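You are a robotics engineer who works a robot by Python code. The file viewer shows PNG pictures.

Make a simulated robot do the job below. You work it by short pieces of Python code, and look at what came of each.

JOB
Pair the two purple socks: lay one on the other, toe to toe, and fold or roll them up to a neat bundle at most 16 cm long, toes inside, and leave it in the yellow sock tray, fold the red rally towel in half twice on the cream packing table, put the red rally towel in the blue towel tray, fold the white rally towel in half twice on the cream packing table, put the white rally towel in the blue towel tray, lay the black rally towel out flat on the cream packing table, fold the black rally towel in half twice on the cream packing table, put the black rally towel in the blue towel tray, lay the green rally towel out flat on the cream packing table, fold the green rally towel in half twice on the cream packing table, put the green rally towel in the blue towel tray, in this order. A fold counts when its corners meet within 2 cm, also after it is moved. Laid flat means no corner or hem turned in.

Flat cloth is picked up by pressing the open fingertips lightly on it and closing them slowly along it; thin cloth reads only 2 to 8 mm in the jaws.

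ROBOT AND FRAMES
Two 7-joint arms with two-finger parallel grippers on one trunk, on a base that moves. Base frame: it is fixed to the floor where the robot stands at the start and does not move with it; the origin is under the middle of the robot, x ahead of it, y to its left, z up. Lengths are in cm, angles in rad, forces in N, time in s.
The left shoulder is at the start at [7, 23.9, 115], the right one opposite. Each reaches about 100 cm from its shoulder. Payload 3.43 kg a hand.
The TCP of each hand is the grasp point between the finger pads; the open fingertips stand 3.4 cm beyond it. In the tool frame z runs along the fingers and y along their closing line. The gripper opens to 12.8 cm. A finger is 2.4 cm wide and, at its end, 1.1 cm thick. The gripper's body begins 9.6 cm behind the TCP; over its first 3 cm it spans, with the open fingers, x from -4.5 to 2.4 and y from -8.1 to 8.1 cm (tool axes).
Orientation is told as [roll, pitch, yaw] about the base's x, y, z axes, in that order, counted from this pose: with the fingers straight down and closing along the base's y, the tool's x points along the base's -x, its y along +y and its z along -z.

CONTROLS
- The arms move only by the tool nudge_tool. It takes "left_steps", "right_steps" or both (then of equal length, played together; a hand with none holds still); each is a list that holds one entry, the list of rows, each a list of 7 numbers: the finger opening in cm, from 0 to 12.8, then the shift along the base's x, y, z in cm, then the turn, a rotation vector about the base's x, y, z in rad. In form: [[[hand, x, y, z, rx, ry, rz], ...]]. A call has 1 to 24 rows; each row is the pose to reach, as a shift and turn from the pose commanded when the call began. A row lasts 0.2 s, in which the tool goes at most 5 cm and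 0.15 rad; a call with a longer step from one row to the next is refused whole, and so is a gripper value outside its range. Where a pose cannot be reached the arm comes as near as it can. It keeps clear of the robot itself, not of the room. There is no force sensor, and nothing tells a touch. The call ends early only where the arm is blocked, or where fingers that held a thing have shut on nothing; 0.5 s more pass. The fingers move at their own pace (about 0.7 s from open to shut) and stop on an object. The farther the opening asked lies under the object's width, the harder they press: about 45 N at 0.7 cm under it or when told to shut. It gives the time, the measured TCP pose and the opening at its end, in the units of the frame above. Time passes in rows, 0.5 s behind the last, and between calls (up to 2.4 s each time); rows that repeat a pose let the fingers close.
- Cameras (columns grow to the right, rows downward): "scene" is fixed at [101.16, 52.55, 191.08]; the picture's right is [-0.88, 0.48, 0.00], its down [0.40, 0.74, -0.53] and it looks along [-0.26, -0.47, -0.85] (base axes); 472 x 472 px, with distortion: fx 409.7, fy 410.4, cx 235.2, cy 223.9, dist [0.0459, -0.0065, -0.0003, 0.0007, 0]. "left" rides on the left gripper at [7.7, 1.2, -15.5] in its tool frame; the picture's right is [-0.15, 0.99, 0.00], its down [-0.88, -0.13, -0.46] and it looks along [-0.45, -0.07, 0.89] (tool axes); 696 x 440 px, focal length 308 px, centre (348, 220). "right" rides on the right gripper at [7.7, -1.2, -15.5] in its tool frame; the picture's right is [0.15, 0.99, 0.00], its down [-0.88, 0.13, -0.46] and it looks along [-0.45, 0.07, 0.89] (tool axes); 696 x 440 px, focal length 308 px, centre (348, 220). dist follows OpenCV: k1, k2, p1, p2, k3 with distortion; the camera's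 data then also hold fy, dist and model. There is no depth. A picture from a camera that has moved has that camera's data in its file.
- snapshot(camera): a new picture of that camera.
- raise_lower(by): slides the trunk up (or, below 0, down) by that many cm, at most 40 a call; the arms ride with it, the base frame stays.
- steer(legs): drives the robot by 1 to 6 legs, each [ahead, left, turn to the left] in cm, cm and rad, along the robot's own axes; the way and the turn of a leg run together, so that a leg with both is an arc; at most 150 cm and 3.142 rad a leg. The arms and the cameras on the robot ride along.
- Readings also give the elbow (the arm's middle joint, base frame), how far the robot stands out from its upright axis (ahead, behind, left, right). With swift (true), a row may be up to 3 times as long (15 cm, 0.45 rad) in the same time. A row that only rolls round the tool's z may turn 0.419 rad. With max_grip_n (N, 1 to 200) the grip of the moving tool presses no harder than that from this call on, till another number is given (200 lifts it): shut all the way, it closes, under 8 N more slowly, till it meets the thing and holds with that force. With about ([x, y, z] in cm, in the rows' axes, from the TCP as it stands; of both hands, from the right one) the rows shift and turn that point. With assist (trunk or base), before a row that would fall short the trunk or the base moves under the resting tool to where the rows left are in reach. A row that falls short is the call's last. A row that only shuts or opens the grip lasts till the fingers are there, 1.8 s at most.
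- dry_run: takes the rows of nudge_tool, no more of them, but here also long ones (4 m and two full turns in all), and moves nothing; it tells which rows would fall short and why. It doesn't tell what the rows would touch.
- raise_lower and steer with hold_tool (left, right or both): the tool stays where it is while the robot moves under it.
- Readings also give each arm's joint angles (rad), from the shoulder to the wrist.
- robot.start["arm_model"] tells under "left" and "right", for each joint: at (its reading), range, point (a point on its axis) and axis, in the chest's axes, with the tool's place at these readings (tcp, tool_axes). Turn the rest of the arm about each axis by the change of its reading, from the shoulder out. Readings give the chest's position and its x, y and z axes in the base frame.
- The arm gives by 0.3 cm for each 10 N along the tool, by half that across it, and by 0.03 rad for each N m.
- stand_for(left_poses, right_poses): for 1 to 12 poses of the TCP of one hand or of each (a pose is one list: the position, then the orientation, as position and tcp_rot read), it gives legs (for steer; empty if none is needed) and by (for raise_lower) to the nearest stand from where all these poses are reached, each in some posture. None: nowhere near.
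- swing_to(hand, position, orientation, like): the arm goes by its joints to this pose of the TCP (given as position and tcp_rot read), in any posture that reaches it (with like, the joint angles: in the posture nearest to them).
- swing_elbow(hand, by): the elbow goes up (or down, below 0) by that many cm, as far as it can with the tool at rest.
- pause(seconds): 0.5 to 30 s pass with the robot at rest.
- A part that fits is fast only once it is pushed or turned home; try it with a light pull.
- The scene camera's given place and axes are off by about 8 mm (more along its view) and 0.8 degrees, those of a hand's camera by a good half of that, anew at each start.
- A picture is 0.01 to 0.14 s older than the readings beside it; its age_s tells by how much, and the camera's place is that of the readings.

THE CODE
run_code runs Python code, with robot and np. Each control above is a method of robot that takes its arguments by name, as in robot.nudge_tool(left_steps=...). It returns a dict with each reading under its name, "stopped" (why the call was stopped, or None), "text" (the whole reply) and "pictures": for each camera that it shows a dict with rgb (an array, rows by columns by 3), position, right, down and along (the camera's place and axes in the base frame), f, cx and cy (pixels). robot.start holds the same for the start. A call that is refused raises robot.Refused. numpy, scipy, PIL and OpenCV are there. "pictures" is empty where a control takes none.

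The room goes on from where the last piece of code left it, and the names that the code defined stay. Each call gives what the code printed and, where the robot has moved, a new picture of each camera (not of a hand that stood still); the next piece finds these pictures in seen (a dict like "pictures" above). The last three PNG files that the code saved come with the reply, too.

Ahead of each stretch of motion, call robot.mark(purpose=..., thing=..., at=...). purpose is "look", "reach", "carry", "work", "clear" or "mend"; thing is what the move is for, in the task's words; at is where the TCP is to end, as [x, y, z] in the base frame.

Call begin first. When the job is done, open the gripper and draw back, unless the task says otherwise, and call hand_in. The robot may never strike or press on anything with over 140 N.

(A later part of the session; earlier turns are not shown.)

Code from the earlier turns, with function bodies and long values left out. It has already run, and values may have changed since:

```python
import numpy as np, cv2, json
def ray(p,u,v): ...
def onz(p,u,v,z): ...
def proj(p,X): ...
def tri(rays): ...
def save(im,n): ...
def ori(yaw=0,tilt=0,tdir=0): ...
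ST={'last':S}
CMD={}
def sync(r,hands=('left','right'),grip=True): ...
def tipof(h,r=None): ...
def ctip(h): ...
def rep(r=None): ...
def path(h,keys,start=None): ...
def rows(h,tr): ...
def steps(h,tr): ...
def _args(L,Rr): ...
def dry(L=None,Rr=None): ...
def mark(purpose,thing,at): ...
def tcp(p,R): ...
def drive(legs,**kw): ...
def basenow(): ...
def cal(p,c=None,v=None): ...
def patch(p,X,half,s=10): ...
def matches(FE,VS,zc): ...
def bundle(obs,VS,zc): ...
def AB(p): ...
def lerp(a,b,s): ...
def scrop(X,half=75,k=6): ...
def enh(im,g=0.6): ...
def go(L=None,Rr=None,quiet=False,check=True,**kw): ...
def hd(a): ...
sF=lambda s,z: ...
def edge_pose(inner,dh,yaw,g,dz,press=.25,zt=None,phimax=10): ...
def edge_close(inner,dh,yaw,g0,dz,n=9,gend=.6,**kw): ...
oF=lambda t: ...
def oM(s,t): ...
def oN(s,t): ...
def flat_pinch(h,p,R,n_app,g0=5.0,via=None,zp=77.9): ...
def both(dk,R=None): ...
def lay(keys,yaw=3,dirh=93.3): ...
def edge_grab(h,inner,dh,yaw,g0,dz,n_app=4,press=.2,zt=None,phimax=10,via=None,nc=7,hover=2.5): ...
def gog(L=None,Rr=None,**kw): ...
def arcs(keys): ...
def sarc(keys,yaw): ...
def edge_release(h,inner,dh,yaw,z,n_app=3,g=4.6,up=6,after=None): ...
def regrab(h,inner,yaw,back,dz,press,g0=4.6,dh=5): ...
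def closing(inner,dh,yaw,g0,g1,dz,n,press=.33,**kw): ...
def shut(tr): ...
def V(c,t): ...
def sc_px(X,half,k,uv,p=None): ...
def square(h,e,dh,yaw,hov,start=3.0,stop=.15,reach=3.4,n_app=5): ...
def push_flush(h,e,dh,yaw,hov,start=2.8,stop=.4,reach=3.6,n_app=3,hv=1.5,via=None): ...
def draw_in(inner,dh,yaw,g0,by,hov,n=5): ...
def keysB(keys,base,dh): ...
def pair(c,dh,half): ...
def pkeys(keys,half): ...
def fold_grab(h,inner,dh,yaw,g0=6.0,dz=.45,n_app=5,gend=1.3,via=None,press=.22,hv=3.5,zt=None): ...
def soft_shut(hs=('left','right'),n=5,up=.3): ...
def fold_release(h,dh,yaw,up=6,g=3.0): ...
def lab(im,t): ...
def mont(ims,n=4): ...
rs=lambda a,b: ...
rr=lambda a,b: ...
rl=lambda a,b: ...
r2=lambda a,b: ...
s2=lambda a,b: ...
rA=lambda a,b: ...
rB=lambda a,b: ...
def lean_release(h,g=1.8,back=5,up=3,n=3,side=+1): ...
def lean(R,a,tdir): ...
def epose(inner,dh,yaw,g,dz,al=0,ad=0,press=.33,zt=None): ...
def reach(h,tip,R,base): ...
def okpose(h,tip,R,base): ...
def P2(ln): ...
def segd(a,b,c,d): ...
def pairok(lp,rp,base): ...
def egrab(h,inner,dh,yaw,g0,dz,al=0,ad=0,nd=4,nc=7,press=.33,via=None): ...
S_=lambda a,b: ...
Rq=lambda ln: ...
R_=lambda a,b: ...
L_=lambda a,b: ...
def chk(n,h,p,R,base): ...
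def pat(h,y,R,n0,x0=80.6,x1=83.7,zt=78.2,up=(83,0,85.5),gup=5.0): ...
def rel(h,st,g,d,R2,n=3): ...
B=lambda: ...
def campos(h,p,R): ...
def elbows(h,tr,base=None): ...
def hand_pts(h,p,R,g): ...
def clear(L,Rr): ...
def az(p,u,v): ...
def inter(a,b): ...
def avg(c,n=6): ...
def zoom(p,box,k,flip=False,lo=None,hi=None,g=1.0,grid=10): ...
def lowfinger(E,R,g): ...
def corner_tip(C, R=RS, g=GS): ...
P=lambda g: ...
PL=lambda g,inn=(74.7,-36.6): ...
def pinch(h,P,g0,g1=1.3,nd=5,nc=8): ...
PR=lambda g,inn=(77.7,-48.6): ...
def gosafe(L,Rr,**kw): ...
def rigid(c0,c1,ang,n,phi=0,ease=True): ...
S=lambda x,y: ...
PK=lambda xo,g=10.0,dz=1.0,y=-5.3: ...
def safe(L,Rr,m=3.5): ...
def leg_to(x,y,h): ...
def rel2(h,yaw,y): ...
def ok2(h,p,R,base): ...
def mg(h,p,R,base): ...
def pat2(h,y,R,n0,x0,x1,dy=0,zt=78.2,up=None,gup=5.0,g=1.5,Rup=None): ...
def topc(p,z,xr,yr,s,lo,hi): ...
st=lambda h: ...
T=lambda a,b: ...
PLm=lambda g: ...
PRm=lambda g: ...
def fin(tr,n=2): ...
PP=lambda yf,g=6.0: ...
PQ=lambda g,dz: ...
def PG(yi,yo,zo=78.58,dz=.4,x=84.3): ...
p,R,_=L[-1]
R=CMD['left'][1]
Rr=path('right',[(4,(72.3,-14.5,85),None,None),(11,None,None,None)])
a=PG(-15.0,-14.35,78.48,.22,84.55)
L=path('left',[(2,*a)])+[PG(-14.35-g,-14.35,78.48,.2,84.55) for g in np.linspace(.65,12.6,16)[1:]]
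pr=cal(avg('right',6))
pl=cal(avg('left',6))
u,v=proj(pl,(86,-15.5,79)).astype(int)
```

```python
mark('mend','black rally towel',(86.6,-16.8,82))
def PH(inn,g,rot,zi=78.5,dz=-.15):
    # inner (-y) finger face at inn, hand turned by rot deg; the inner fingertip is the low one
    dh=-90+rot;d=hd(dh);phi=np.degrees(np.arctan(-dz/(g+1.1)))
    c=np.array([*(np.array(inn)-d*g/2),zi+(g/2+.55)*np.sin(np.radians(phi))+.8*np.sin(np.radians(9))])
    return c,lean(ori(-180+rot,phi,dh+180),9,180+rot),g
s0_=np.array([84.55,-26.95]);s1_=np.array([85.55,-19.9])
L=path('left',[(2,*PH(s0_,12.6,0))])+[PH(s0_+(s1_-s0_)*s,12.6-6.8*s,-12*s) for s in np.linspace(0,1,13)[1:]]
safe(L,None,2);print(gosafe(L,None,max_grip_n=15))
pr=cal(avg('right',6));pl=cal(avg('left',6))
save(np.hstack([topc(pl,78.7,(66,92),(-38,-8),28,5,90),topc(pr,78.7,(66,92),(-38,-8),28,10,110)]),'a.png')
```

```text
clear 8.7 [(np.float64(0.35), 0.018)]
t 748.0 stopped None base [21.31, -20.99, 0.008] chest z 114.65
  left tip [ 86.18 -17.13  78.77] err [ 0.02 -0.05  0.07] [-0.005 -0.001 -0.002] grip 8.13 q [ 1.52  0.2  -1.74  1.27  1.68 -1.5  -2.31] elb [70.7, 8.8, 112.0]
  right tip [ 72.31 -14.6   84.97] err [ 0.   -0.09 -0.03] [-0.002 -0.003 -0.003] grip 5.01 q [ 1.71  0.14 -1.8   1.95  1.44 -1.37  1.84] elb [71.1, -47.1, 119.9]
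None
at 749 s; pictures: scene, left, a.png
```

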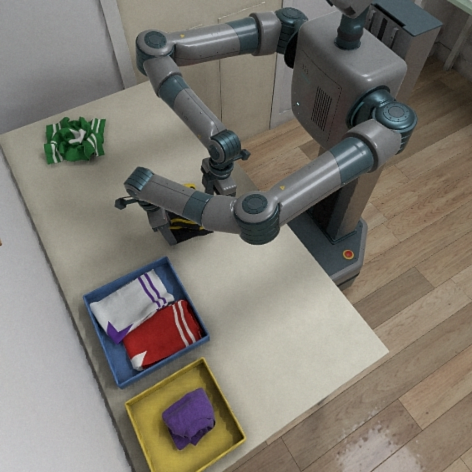

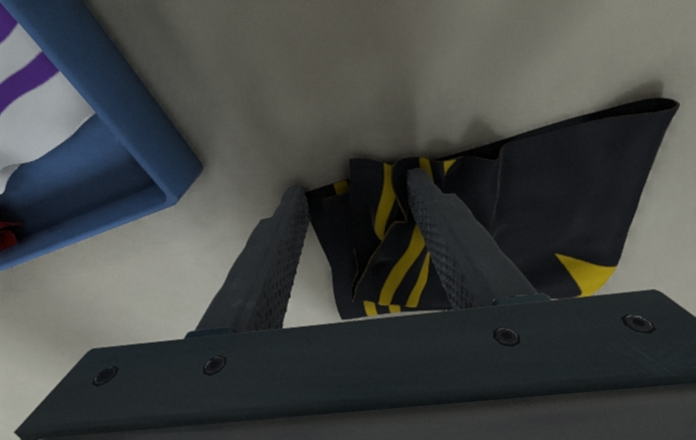

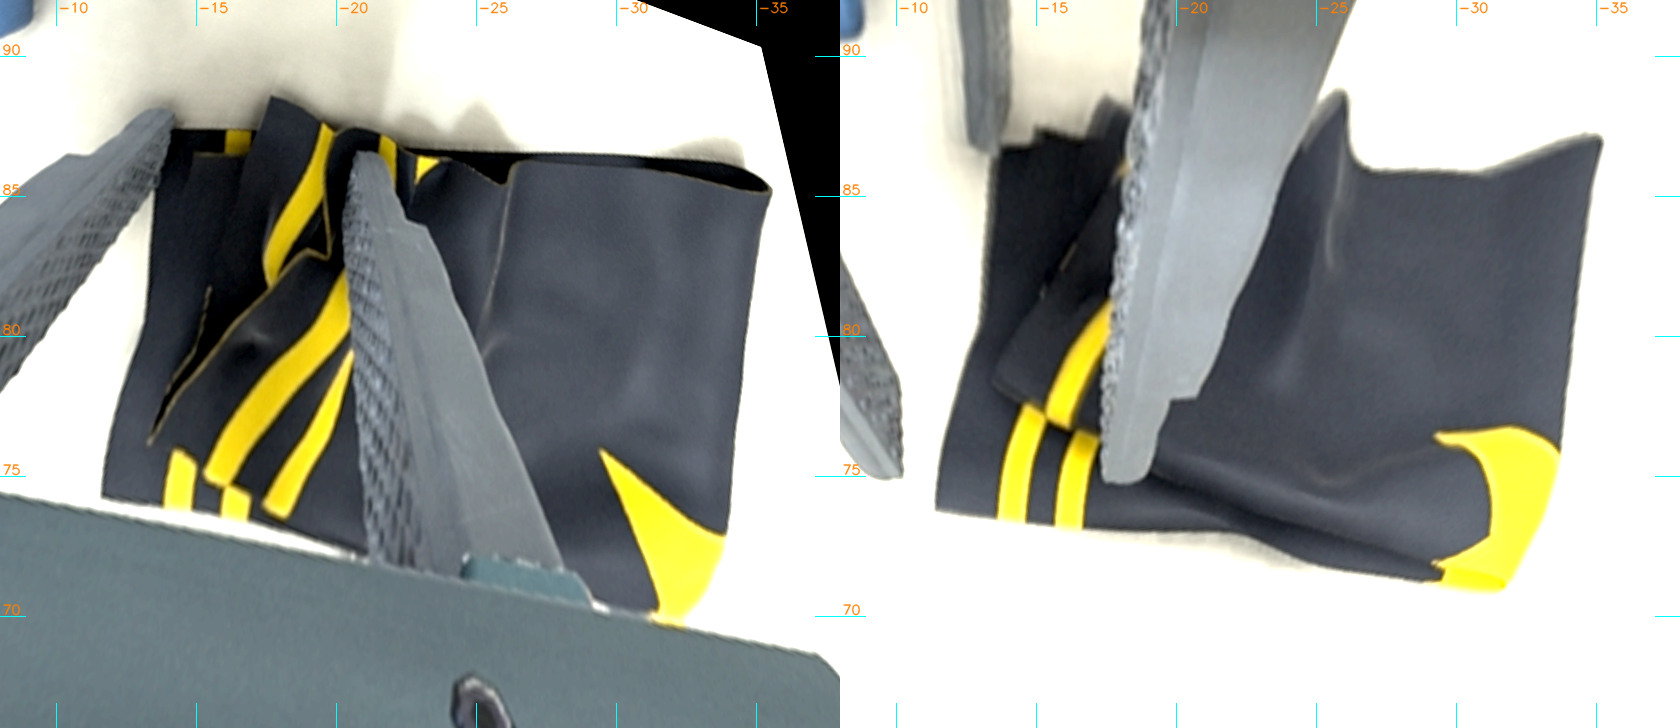

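```python
sync(ST['last'],hands=('left',))
mark('clear','black rally towel',(85.5,-16,88))
pL=ctip('left')
L=path('left',[(3,pL+[0,.2,2.5],None,8.2),(3,(85.3,-16,85),lean(ori(-186),9,180),8.2)])
safe(L,None,2);print(gosafe(L,None,max_grip_n=25))
pr=cal(avg('right',10));pl=cal(avg('left',10))
save(np.hstack([topc(pl,78.7,(66,92),(-38,-8),28,5,90),topc(pr,78.7,(66,92),(-38,-8),28,10,110)]),'a.png')
u,v=proj(pl,(84,-17,79)).astype(int)
save(zoom(pl,(u-70,v-70,u+100,v+90),6,g=.7,lo=3,hi=90),'b.png')
```

```text
clear 7.7 [(np.float64(1.52), 0.039)]
t 751.0 stopped None base [21.31, -20.99, 0.008] chest z 114.5
  left tip [ 85.25 -15.97  84.98] err [-0.05  0.02 -0.02] [ 0.002 -0.001 -0.001] grip 8.16 q [ 1.6   0.27 -1.7   1.36  1.76 -1.54 -2.18] elb [70.3, 11.9, 115.5]
  right tip [ 72.3  -14.58  84.98] err [-0.01 -0.07 -0.02] [-0.002 -0.003 -0.003] grip 5.01 q [ 1.71  0.14 -1.8   1.95  1.44 -1.37  1.84] elb [71.1, -47.1, 119.9]
None
at 751 s; pictures: scene, left, a.png, b.png
```

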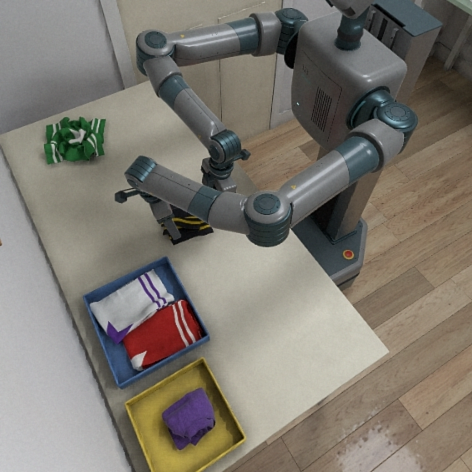

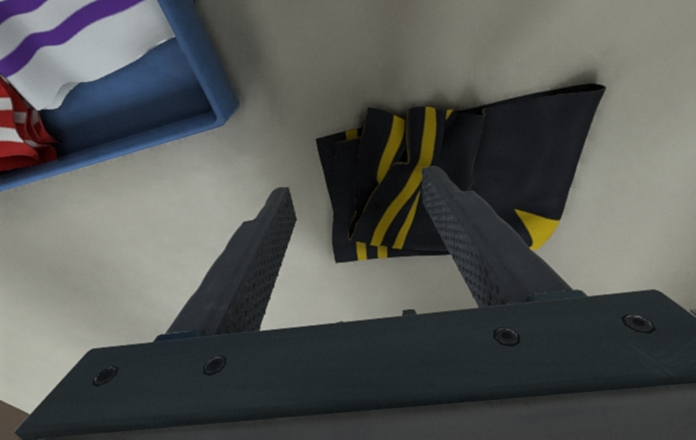

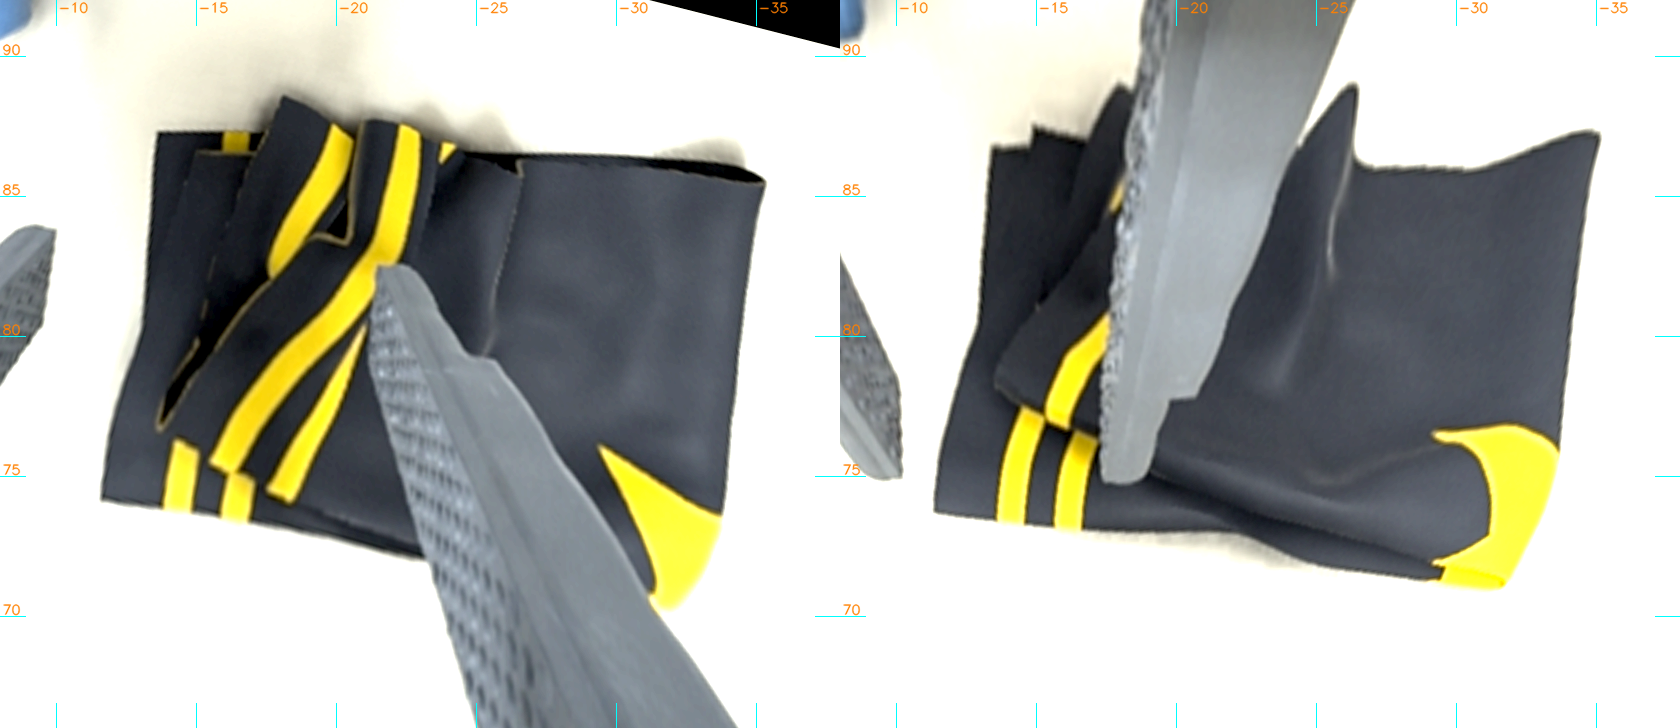

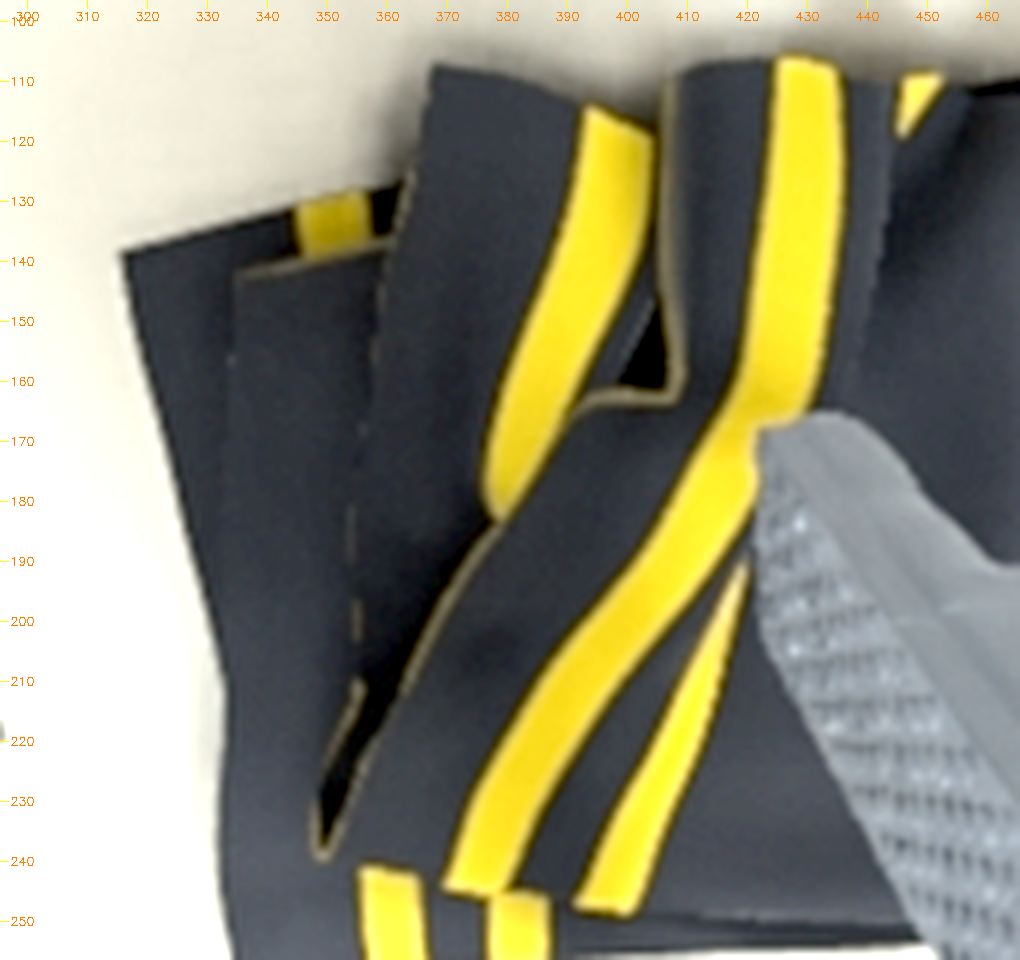

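```python
b=B()
for nm,y,z,ln,td in [('hang',-38,118.5,0,-90),('hang',-38,118.5,20,-90),('hang',-35,118.5,25,-90),('touch',-34,114,20,-90),('mid',-18,98,15,-90),('far',-5,88,5,-90),('far',-2,86,0,-90),('top',-12,92,5,90),('end',-31,80,27,90)]:
    o=[]
    for h,x,yaw,a,ad in (('left',77.5,-180,10,180),('right',67.3,0,8,0)):
        m,q,el=mg(h,(x,y,z),lean(ori(yaw,ln,td),a,ad),b);o.append('%s %.2f q4 %.2f el %d'%(h,m,q[3],el[1]))
    print(nm,y,z,ln,o)
print(tri([ray(pl,367.5,107.5),ray(pr,*proj(pr,(89,-18,78.7)))]))
```

```text
hang -38 118.5 0 ['left 0.04 q4 0.66 el -12', 'right 0.22 q4 2.01 el -69']
hang -38 118.5 20 ['left 0.38 q4 1.09 el 0', 'right 0.03 q4 1.97 el -61']
hang -35 118.5 25 ['left 0.46 q4 1.24 el 4', 'right 0.03 q4 1.92 el -57']
touch -34 114 20 ['left 0.45 q4 1.29 el 4', 'right 0.11 q4 2.00 el -58']
mid -18 98 15 ['left 0.56 q4 1.67 el 19', 'right 0.34 q4 1.93 el -43']
far -5 88 5 ['left 0.53 q4 1.75 el 25', 'right 0.26 q4 1.74 el -35']
far -2 86 0 ['left 0.50 q4 1.76 el 26', 'right 0.25 q4 1.72 el -34']
top -12 92 5 ['left 0.39 q4 1.66 el 16', 'right 0.48 q4 2.03 el -47']
end -31 80 27 ['left 0.06 q4 0.91 el -13', 'right 0.18 q4 2.33 el -75']
(array([ 88.67558656, -18.02114983,  78.97852347]), [0.05, 0.05])
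at 751 s; pictures: none, as the robot has not moved
```

```python
mark('mend','black rally towel',(85.5,-16.2,81.4))
IL,IR=(85.0,-16.5),(74.75,-15.0)
L=egrab('left',IL,-94,-184,4.8,.24,8,176,nd=6,press=.36)
Rr=egrab('right',IR,-100,-10,5.0,.19,9,-10,nd=6)
safe(L,Rr,2);print(gosafe(L,Rr,max_grip_n=20))
pr=cal(avg('right',6));pl=cal(avg('left',6))
save(np.hstack([zoom(pl,(300,125,420,225),7,g=.7,lo=3,hi=90),zoom(pr,(290,125,410,225),7,g=.7,lo=5,hi=120)]),'b.png')
```

```text
clear 3.9 [(np.float64(1.23), 0.036), (np.float64(1.33), 0.031)]
t 756.4 stopped None base [21.31, -20.99, 0.008] chest z 114.74
  left tip [ 85.07 -16.14  78.46] err [0.05 0.07 0.21] [-0.001  0.     0.003] grip 0.21 q [ 1.48  0.34 -1.68  1.4   1.7  -1.38 -2.17] elb [69.4, 14.7, 110.6]
  right tip [ 74.82 -14.68  78.31] err [0.02 0.03 0.06] [-0.002  0.    -0.004] grip 0.42 q [ 1.62  0.04 -1.9   1.73  1.45 -1.4   1.91] elb [71.5, -43.1, 115.8]
None
at 756 s; pictures: scene, right, left, b.png
```

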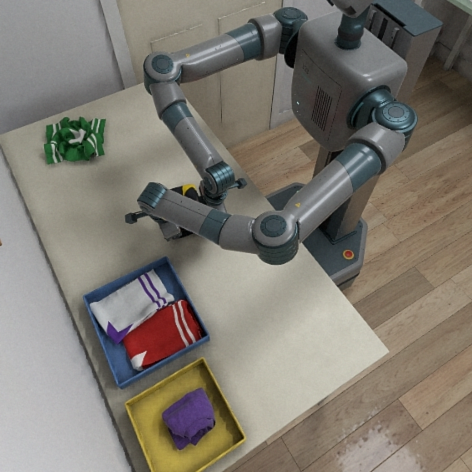

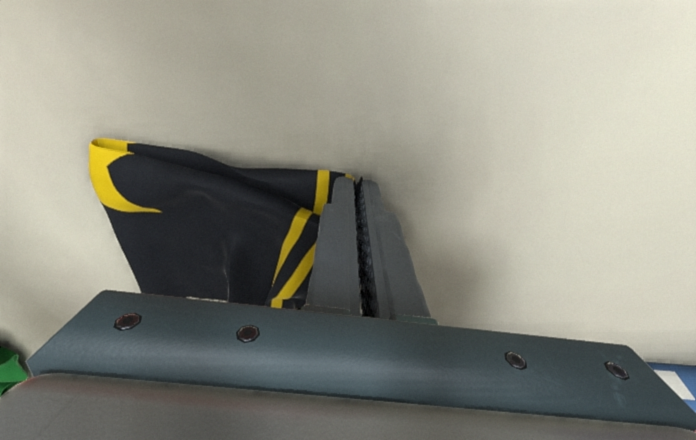

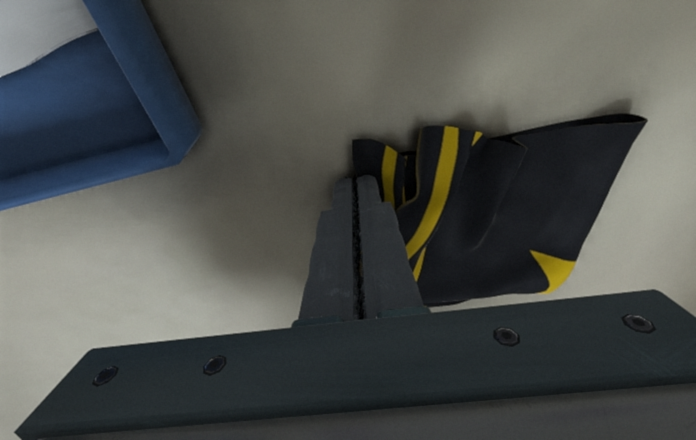

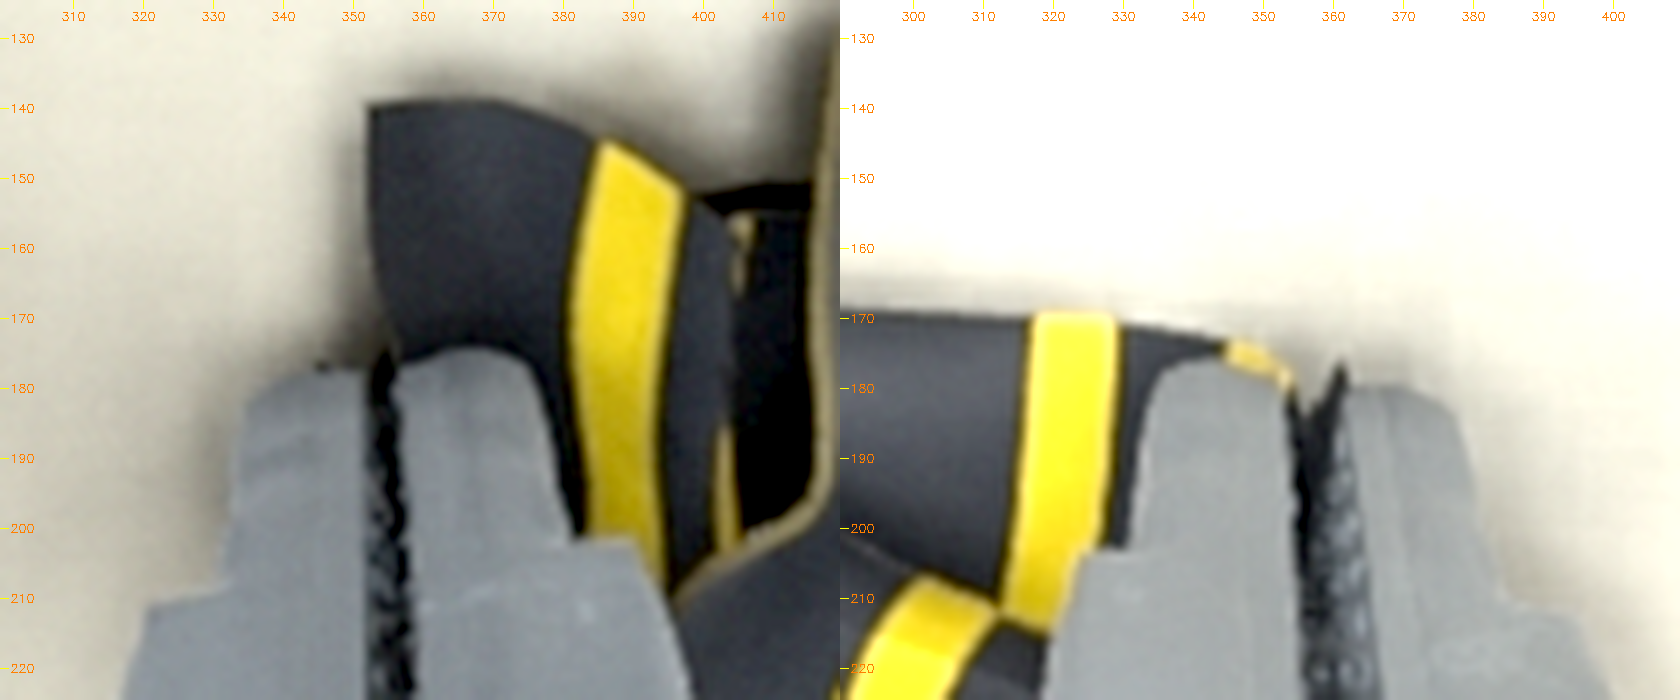

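```python
mark('mend','black rally towel',(83,-15,88))
L=path('left',[(5,(83,-14.5,84),lean(ori(-180,5,-90),9,180),0.0)])
Rr=path('right',[(5,(72.9,-13.8,84),lean(ori(0,5,-90),9,0),0.0)])
safe(L,Rr,2);print(gosafe(L,Rr,max_grip_n=20))
pr=cal(avg('right',8));pl=cal(avg('left',8));s=cal(avg('scene',8))
save(np.hstack([zoom(pl,(300,105,460,245),5,g=.7,lo=3,hi=90),zoom(pr,(250,125,410,265),5,g=.7,lo=5,hi=120)]),'b.png')
u,v=proj(s,(82,-15,82)).astype(int);save(zoom(s,(u-30,v-25,u+30,v+25),14,g=.6),'a.png')
```

```text
clear 4.2 [(np.float64(1.26), 0.017), (np.float64(1.23), 0.036)]
t 758.1 stopped None base [21.31, -20.99, 0.008] chest z 114.63
  left tip [ 83.01 -14.44  83.95] err [ 0.02  0.06 -0.06] [0.    0.002 0.002] grip 0.18 q [ 1.57  0.39 -1.68  1.51  1.76 -1.46 -2.04] elb [69.1, 16.5, 114.4]
  right tip [ 72.92 -13.87  83.98] err [ 0.02 -0.07 -0.02] [0. 0. 0.] grip 0.42 q [ 1.71  0.06 -1.83  1.85  1.5  -1.41  1.8 ] elb [71.2, -44.0, 119.8]
None
at 758 s; pictures: scene, right, left, b.png, a.png
```

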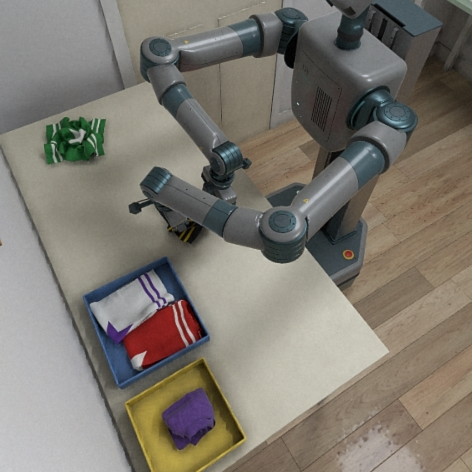

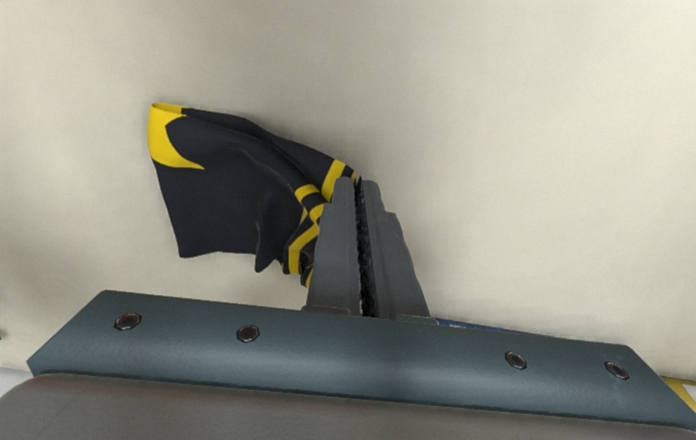

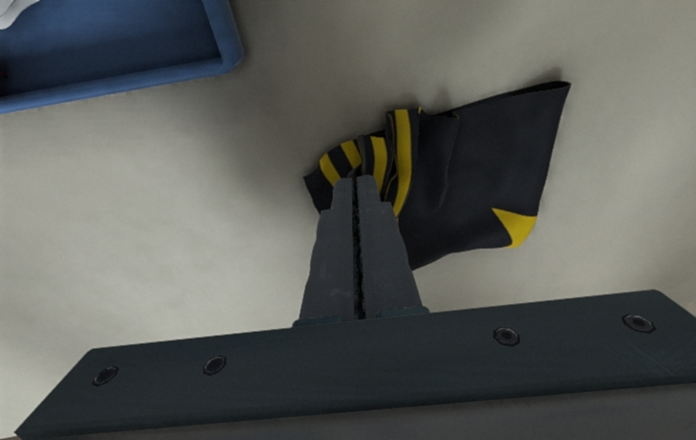

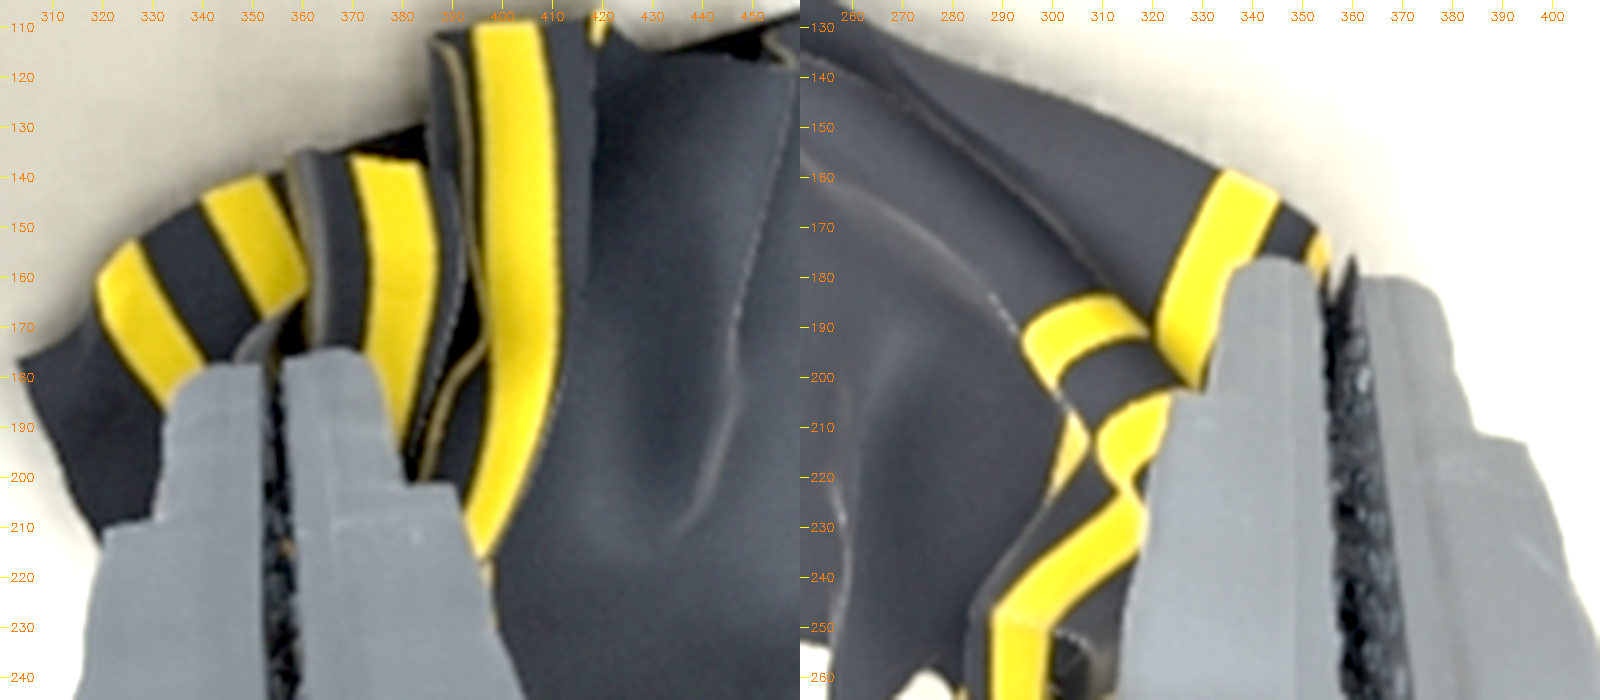

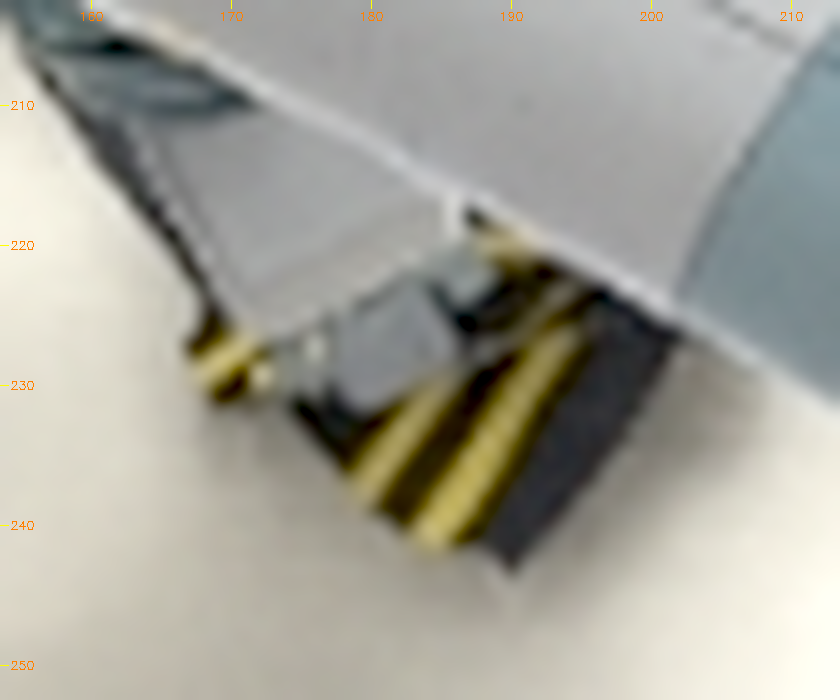

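```python
print(tri([ray(pl,303.3,176.3),ray(s,190,243.6)]),tri([ray(pl,319,161),ray(s,186.3,242)]),tri([ray(pl,340,144.5),ray(s,180.5,239)]))
print(onz(pl,303.3,176.3,78.2),onz(pl,319,161,78.2),onz(pl,340,144.5,78.2))
save(np.hstack([topc(pl,78.3,(64,92),(-36,-6),28,5,90),topc(pr,78.3,(64,92),(-36,-6),28,10,110)]),'a.png')
```

```text
(array([ 82.27426291, -10.87088502,  78.72534982]), [0.05, 0.05]) (array([ 82.98349809, -12.32406118,  78.03366218]), [0.1, 0.1]) (array([ 84.1237235 , -14.17964505,  78.1252057 ]), [0.08, 0.08])
[ 82.06401618 -10.79121568  78.2       ] [ 83.16006002 -12.29486982  78.2       ] [ 84.22865761 -14.14773345  78.2       ]
at 758 s; pictures: a.png
```

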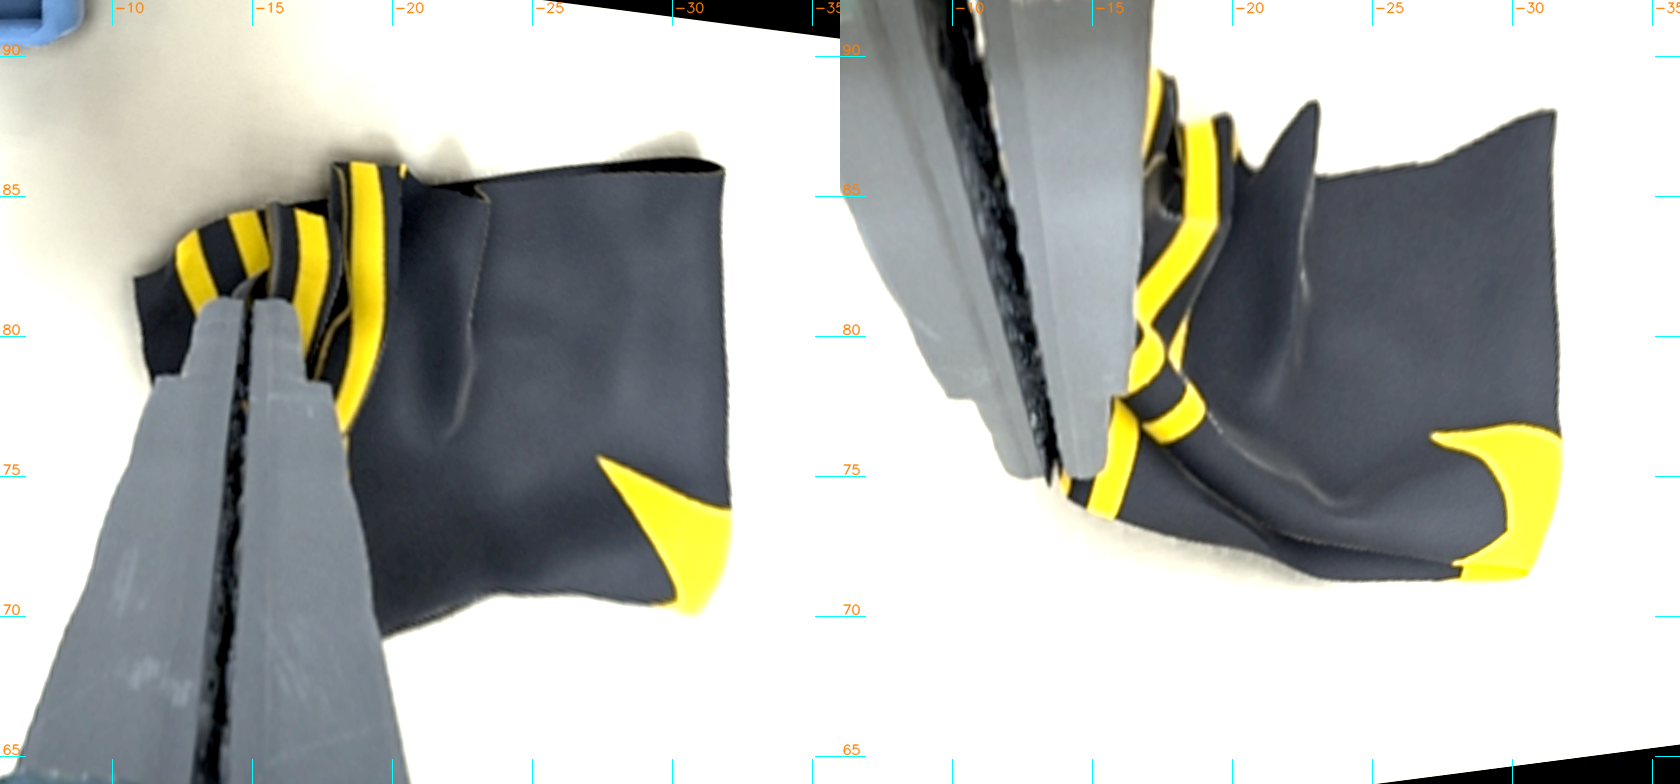

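```python
mark('mend','black rally towel',(80.8,-12.4,82.1))
L=path('left',[(3,(81.6,-12.9,81.2),None,0.0),(3,(80.35,-12.3,78.75),lean(ori(-186,8,-90),9,180),0.0)])
Rr=path('right',[(3,(71.3,-12.5,81.2),None,0.0),(3,(70.15,-12.0,78.5),lean(ori(-8,8,-90),10,0),0.0)])
safe(L,Rr,2);print(gosafe(L,Rr,max_grip_n=20,quiet=True))
pl=cal(avg('left',5));A0=zoom(pl,(290,115,430,225),6,g=.7,lo=3,hi=90)
mark('clear','black rally towel',(81.3,-12,86))
pL=ctip('left')
L=path('left',[(3,pL+[0,1.3,.25],None,2.8),(3,(81,-12,82.5),lean(ori(-186,3,-90),9,180),5.0)])
safe(L,None,2);print(gosafe(L,None))
pr=cal(avg('right',8));pl=cal(avg('left',8))
save(np.hstack([A0,zoom(pl,(290,115,430,225),6,g=.7,lo=3,hi=90)]),'b.png')
save(np.hstack([topc(pl,78.3,(64,92),(-36,-6),28,5,90),topc(pr,78.3,(64,92),(-36,-6),28,10,110)]),'a.png')
```

```text
clear 5.1 [(np.float64(1.27), 0.039), (np.float64(1.23), 0.051)]
None
clear 5.1 [(np.float64(1.8), 0.029)]
t 761.6 stopped None base [21.31, -20.99, 0.008] chest z 114.81
  left tip [ 80.92 -11.93  82.45] err [-0.07  0.07 -0.05] [0.001 0.004 0.008] grip 4.98 q [ 1.55  0.44 -1.69  1.6   1.72 -1.46 -2.1 ] elb [68.3, 18.6, 113.8]
  right tip [ 70.14 -12.    78.49] err [-0.01 -0.   -0.01] [ 0.002 -0.    -0.004] grip 0.42 q [ 1.62 -0.04 -1.89  1.83  1.41 -1.43  2.05] elb [71.2, -39.8, 116.0]
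None
at 762 s; pictures: scene, right, left, b.png, a.png
```

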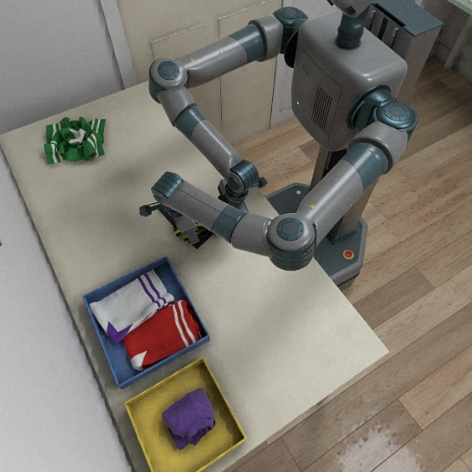

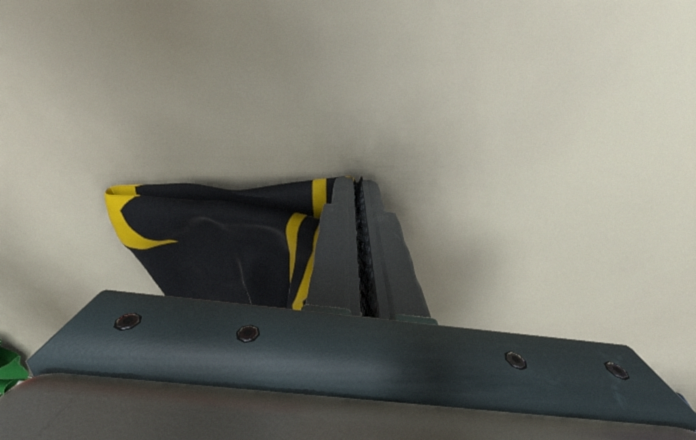

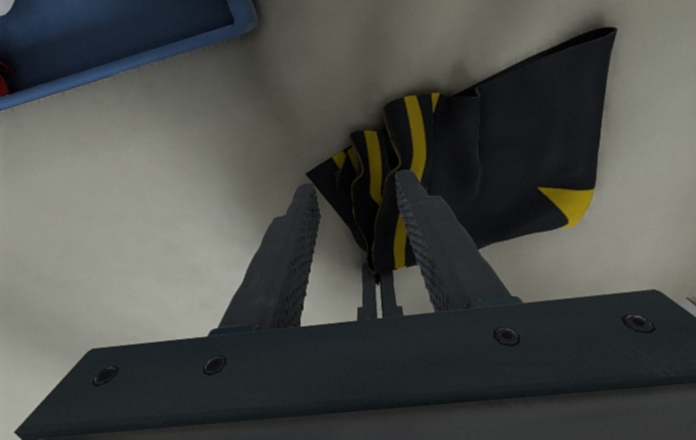

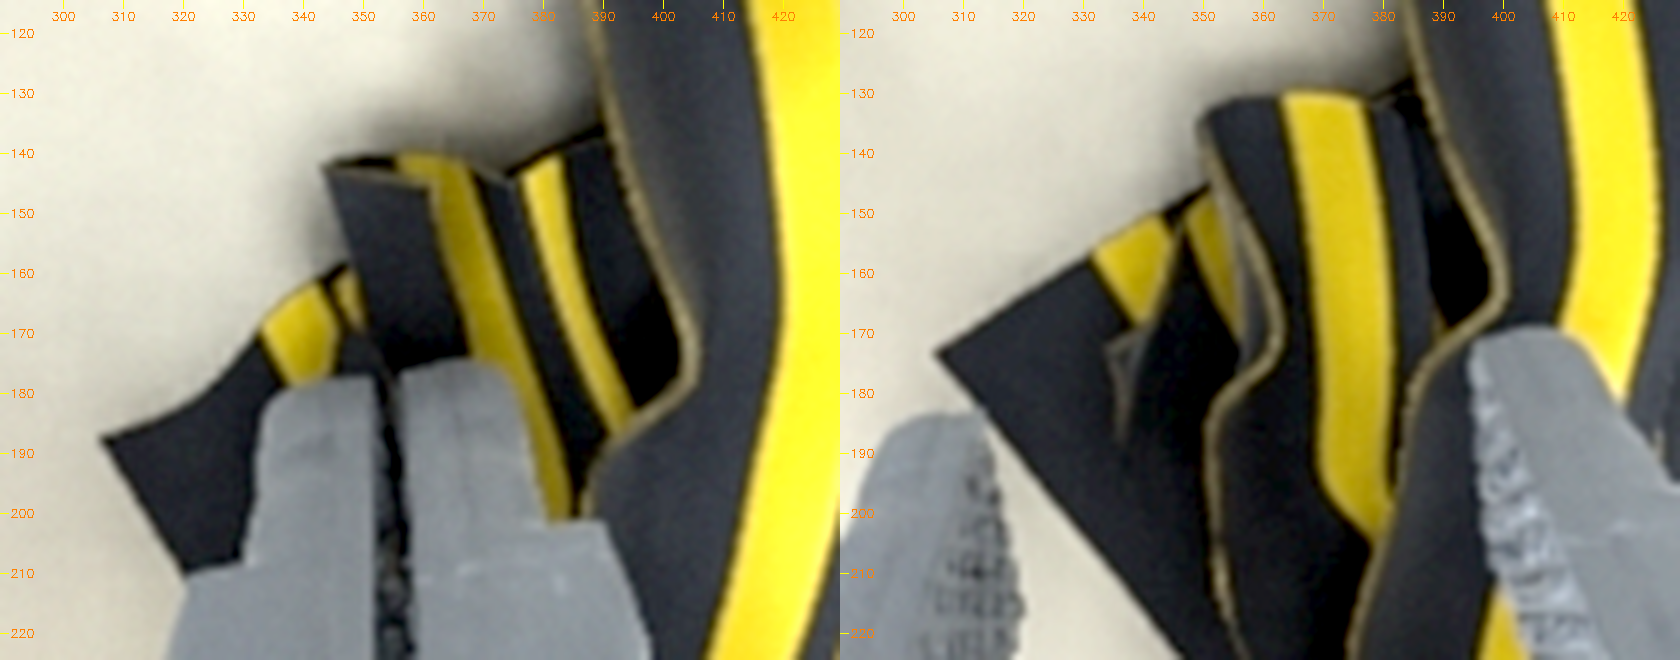

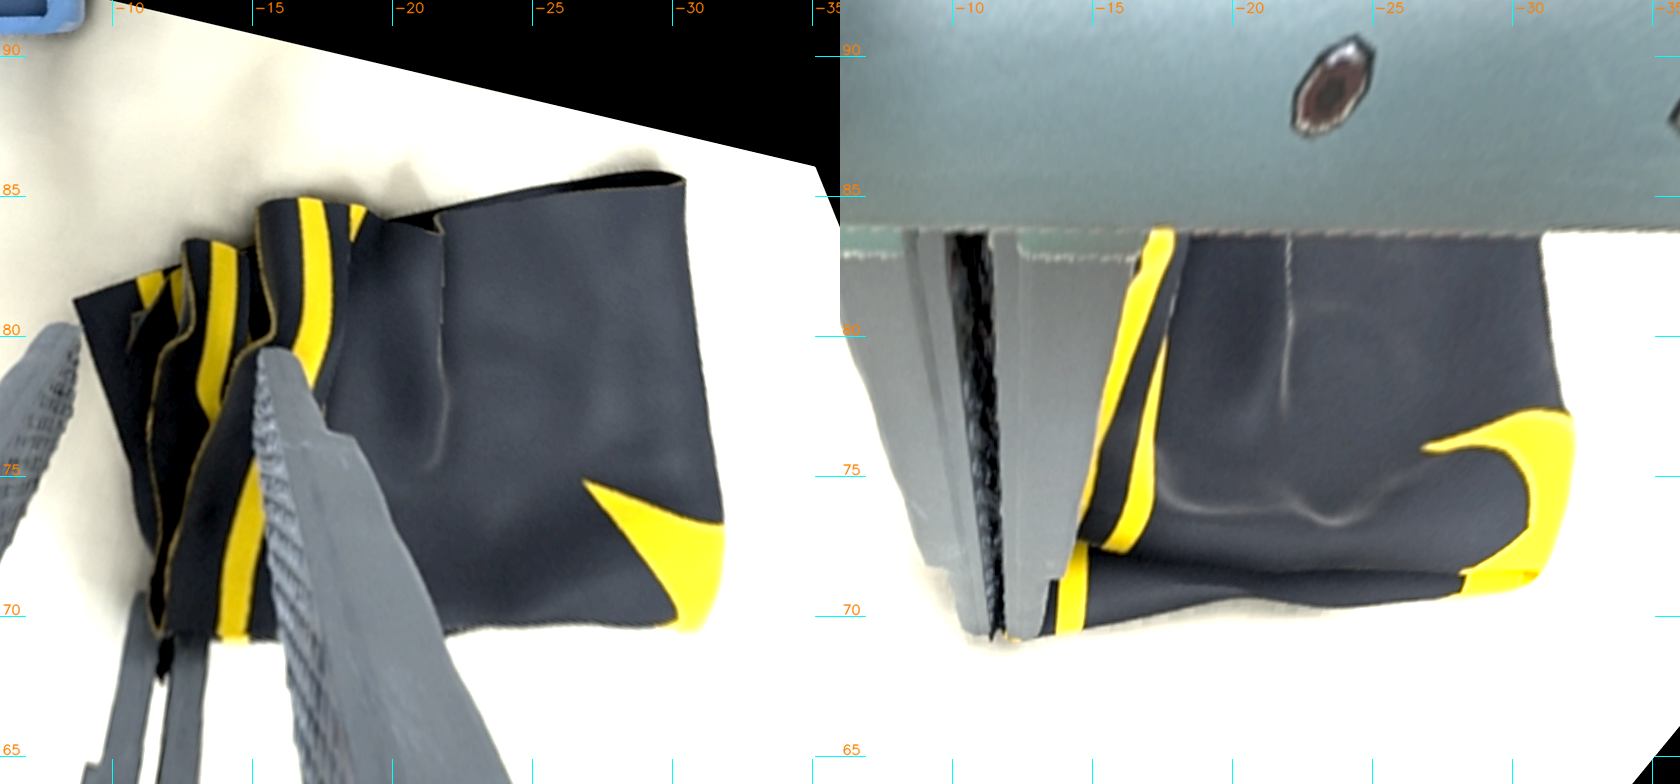

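```python
mark('mend','black rally towel',(72.5,-12.5,86.5))
pR=ctip('right')
Rr=path('right',[(3,pR+[.2,1.5,.25],None,3.2),(4,(72.3,-12.5,83.2),lean(ori(0),4,0),4.5)])
L=path('left',[(7,(84,-6,88),lean(ori(-165),9,180),5.0)])
safe(L,Rr,2);print(gosafe(L,Rr))
pr=cal(avg('right',8));pl=cal(avg('left',8))
u,v=proj(pr,(72,-13,79)).astype(int);u2,v2=proj(pl,(73,-13,79)).astype(int)
save(np.hstack([zoom(pl,(u2-60,v2-60,u2+60,v2+40),7,g=.7,lo=3,hi=90),zoom(pr,(u-60,v-50,u+60,v+50),7,g=.7,lo=5,hi=120)]),'b.png')
save(np.hstack([topc(pl,78.8,(64,92),(-36,-6),28,5,90),topc(pr,78.8,(64,92),(-36,-6),28,10,110)]),'a.png')
```

```text
clear 5.6 [(np.float64(1.22), 0.053), (np.float64(2.09), 0.057)]
t 763.6 stopped None base [21.31, -21.0, 0.008] chest z 114.54
  left tip [83.96 -5.92 87.93] err [-0.03  0.07 -0.07] [0.002 0.003 0.   ] grip 4.98 q [ 1.66  0.49 -1.71  1.52  1.79 -1.56 -1.87] elb [67.3, 20.7, 117.7]
  right tip [ 72.28 -12.48  83.23] err [-0.01  0.    0.03] [0.005 0.002 0.   ] grip 4.5 q [ 1.66  0.1  -1.79  1.82  1.53 -1.35  1.73] elb [71.4, -45.7, 117.9]
None
at 764 s; pictures: scene, right, left, b.png, a.png
```

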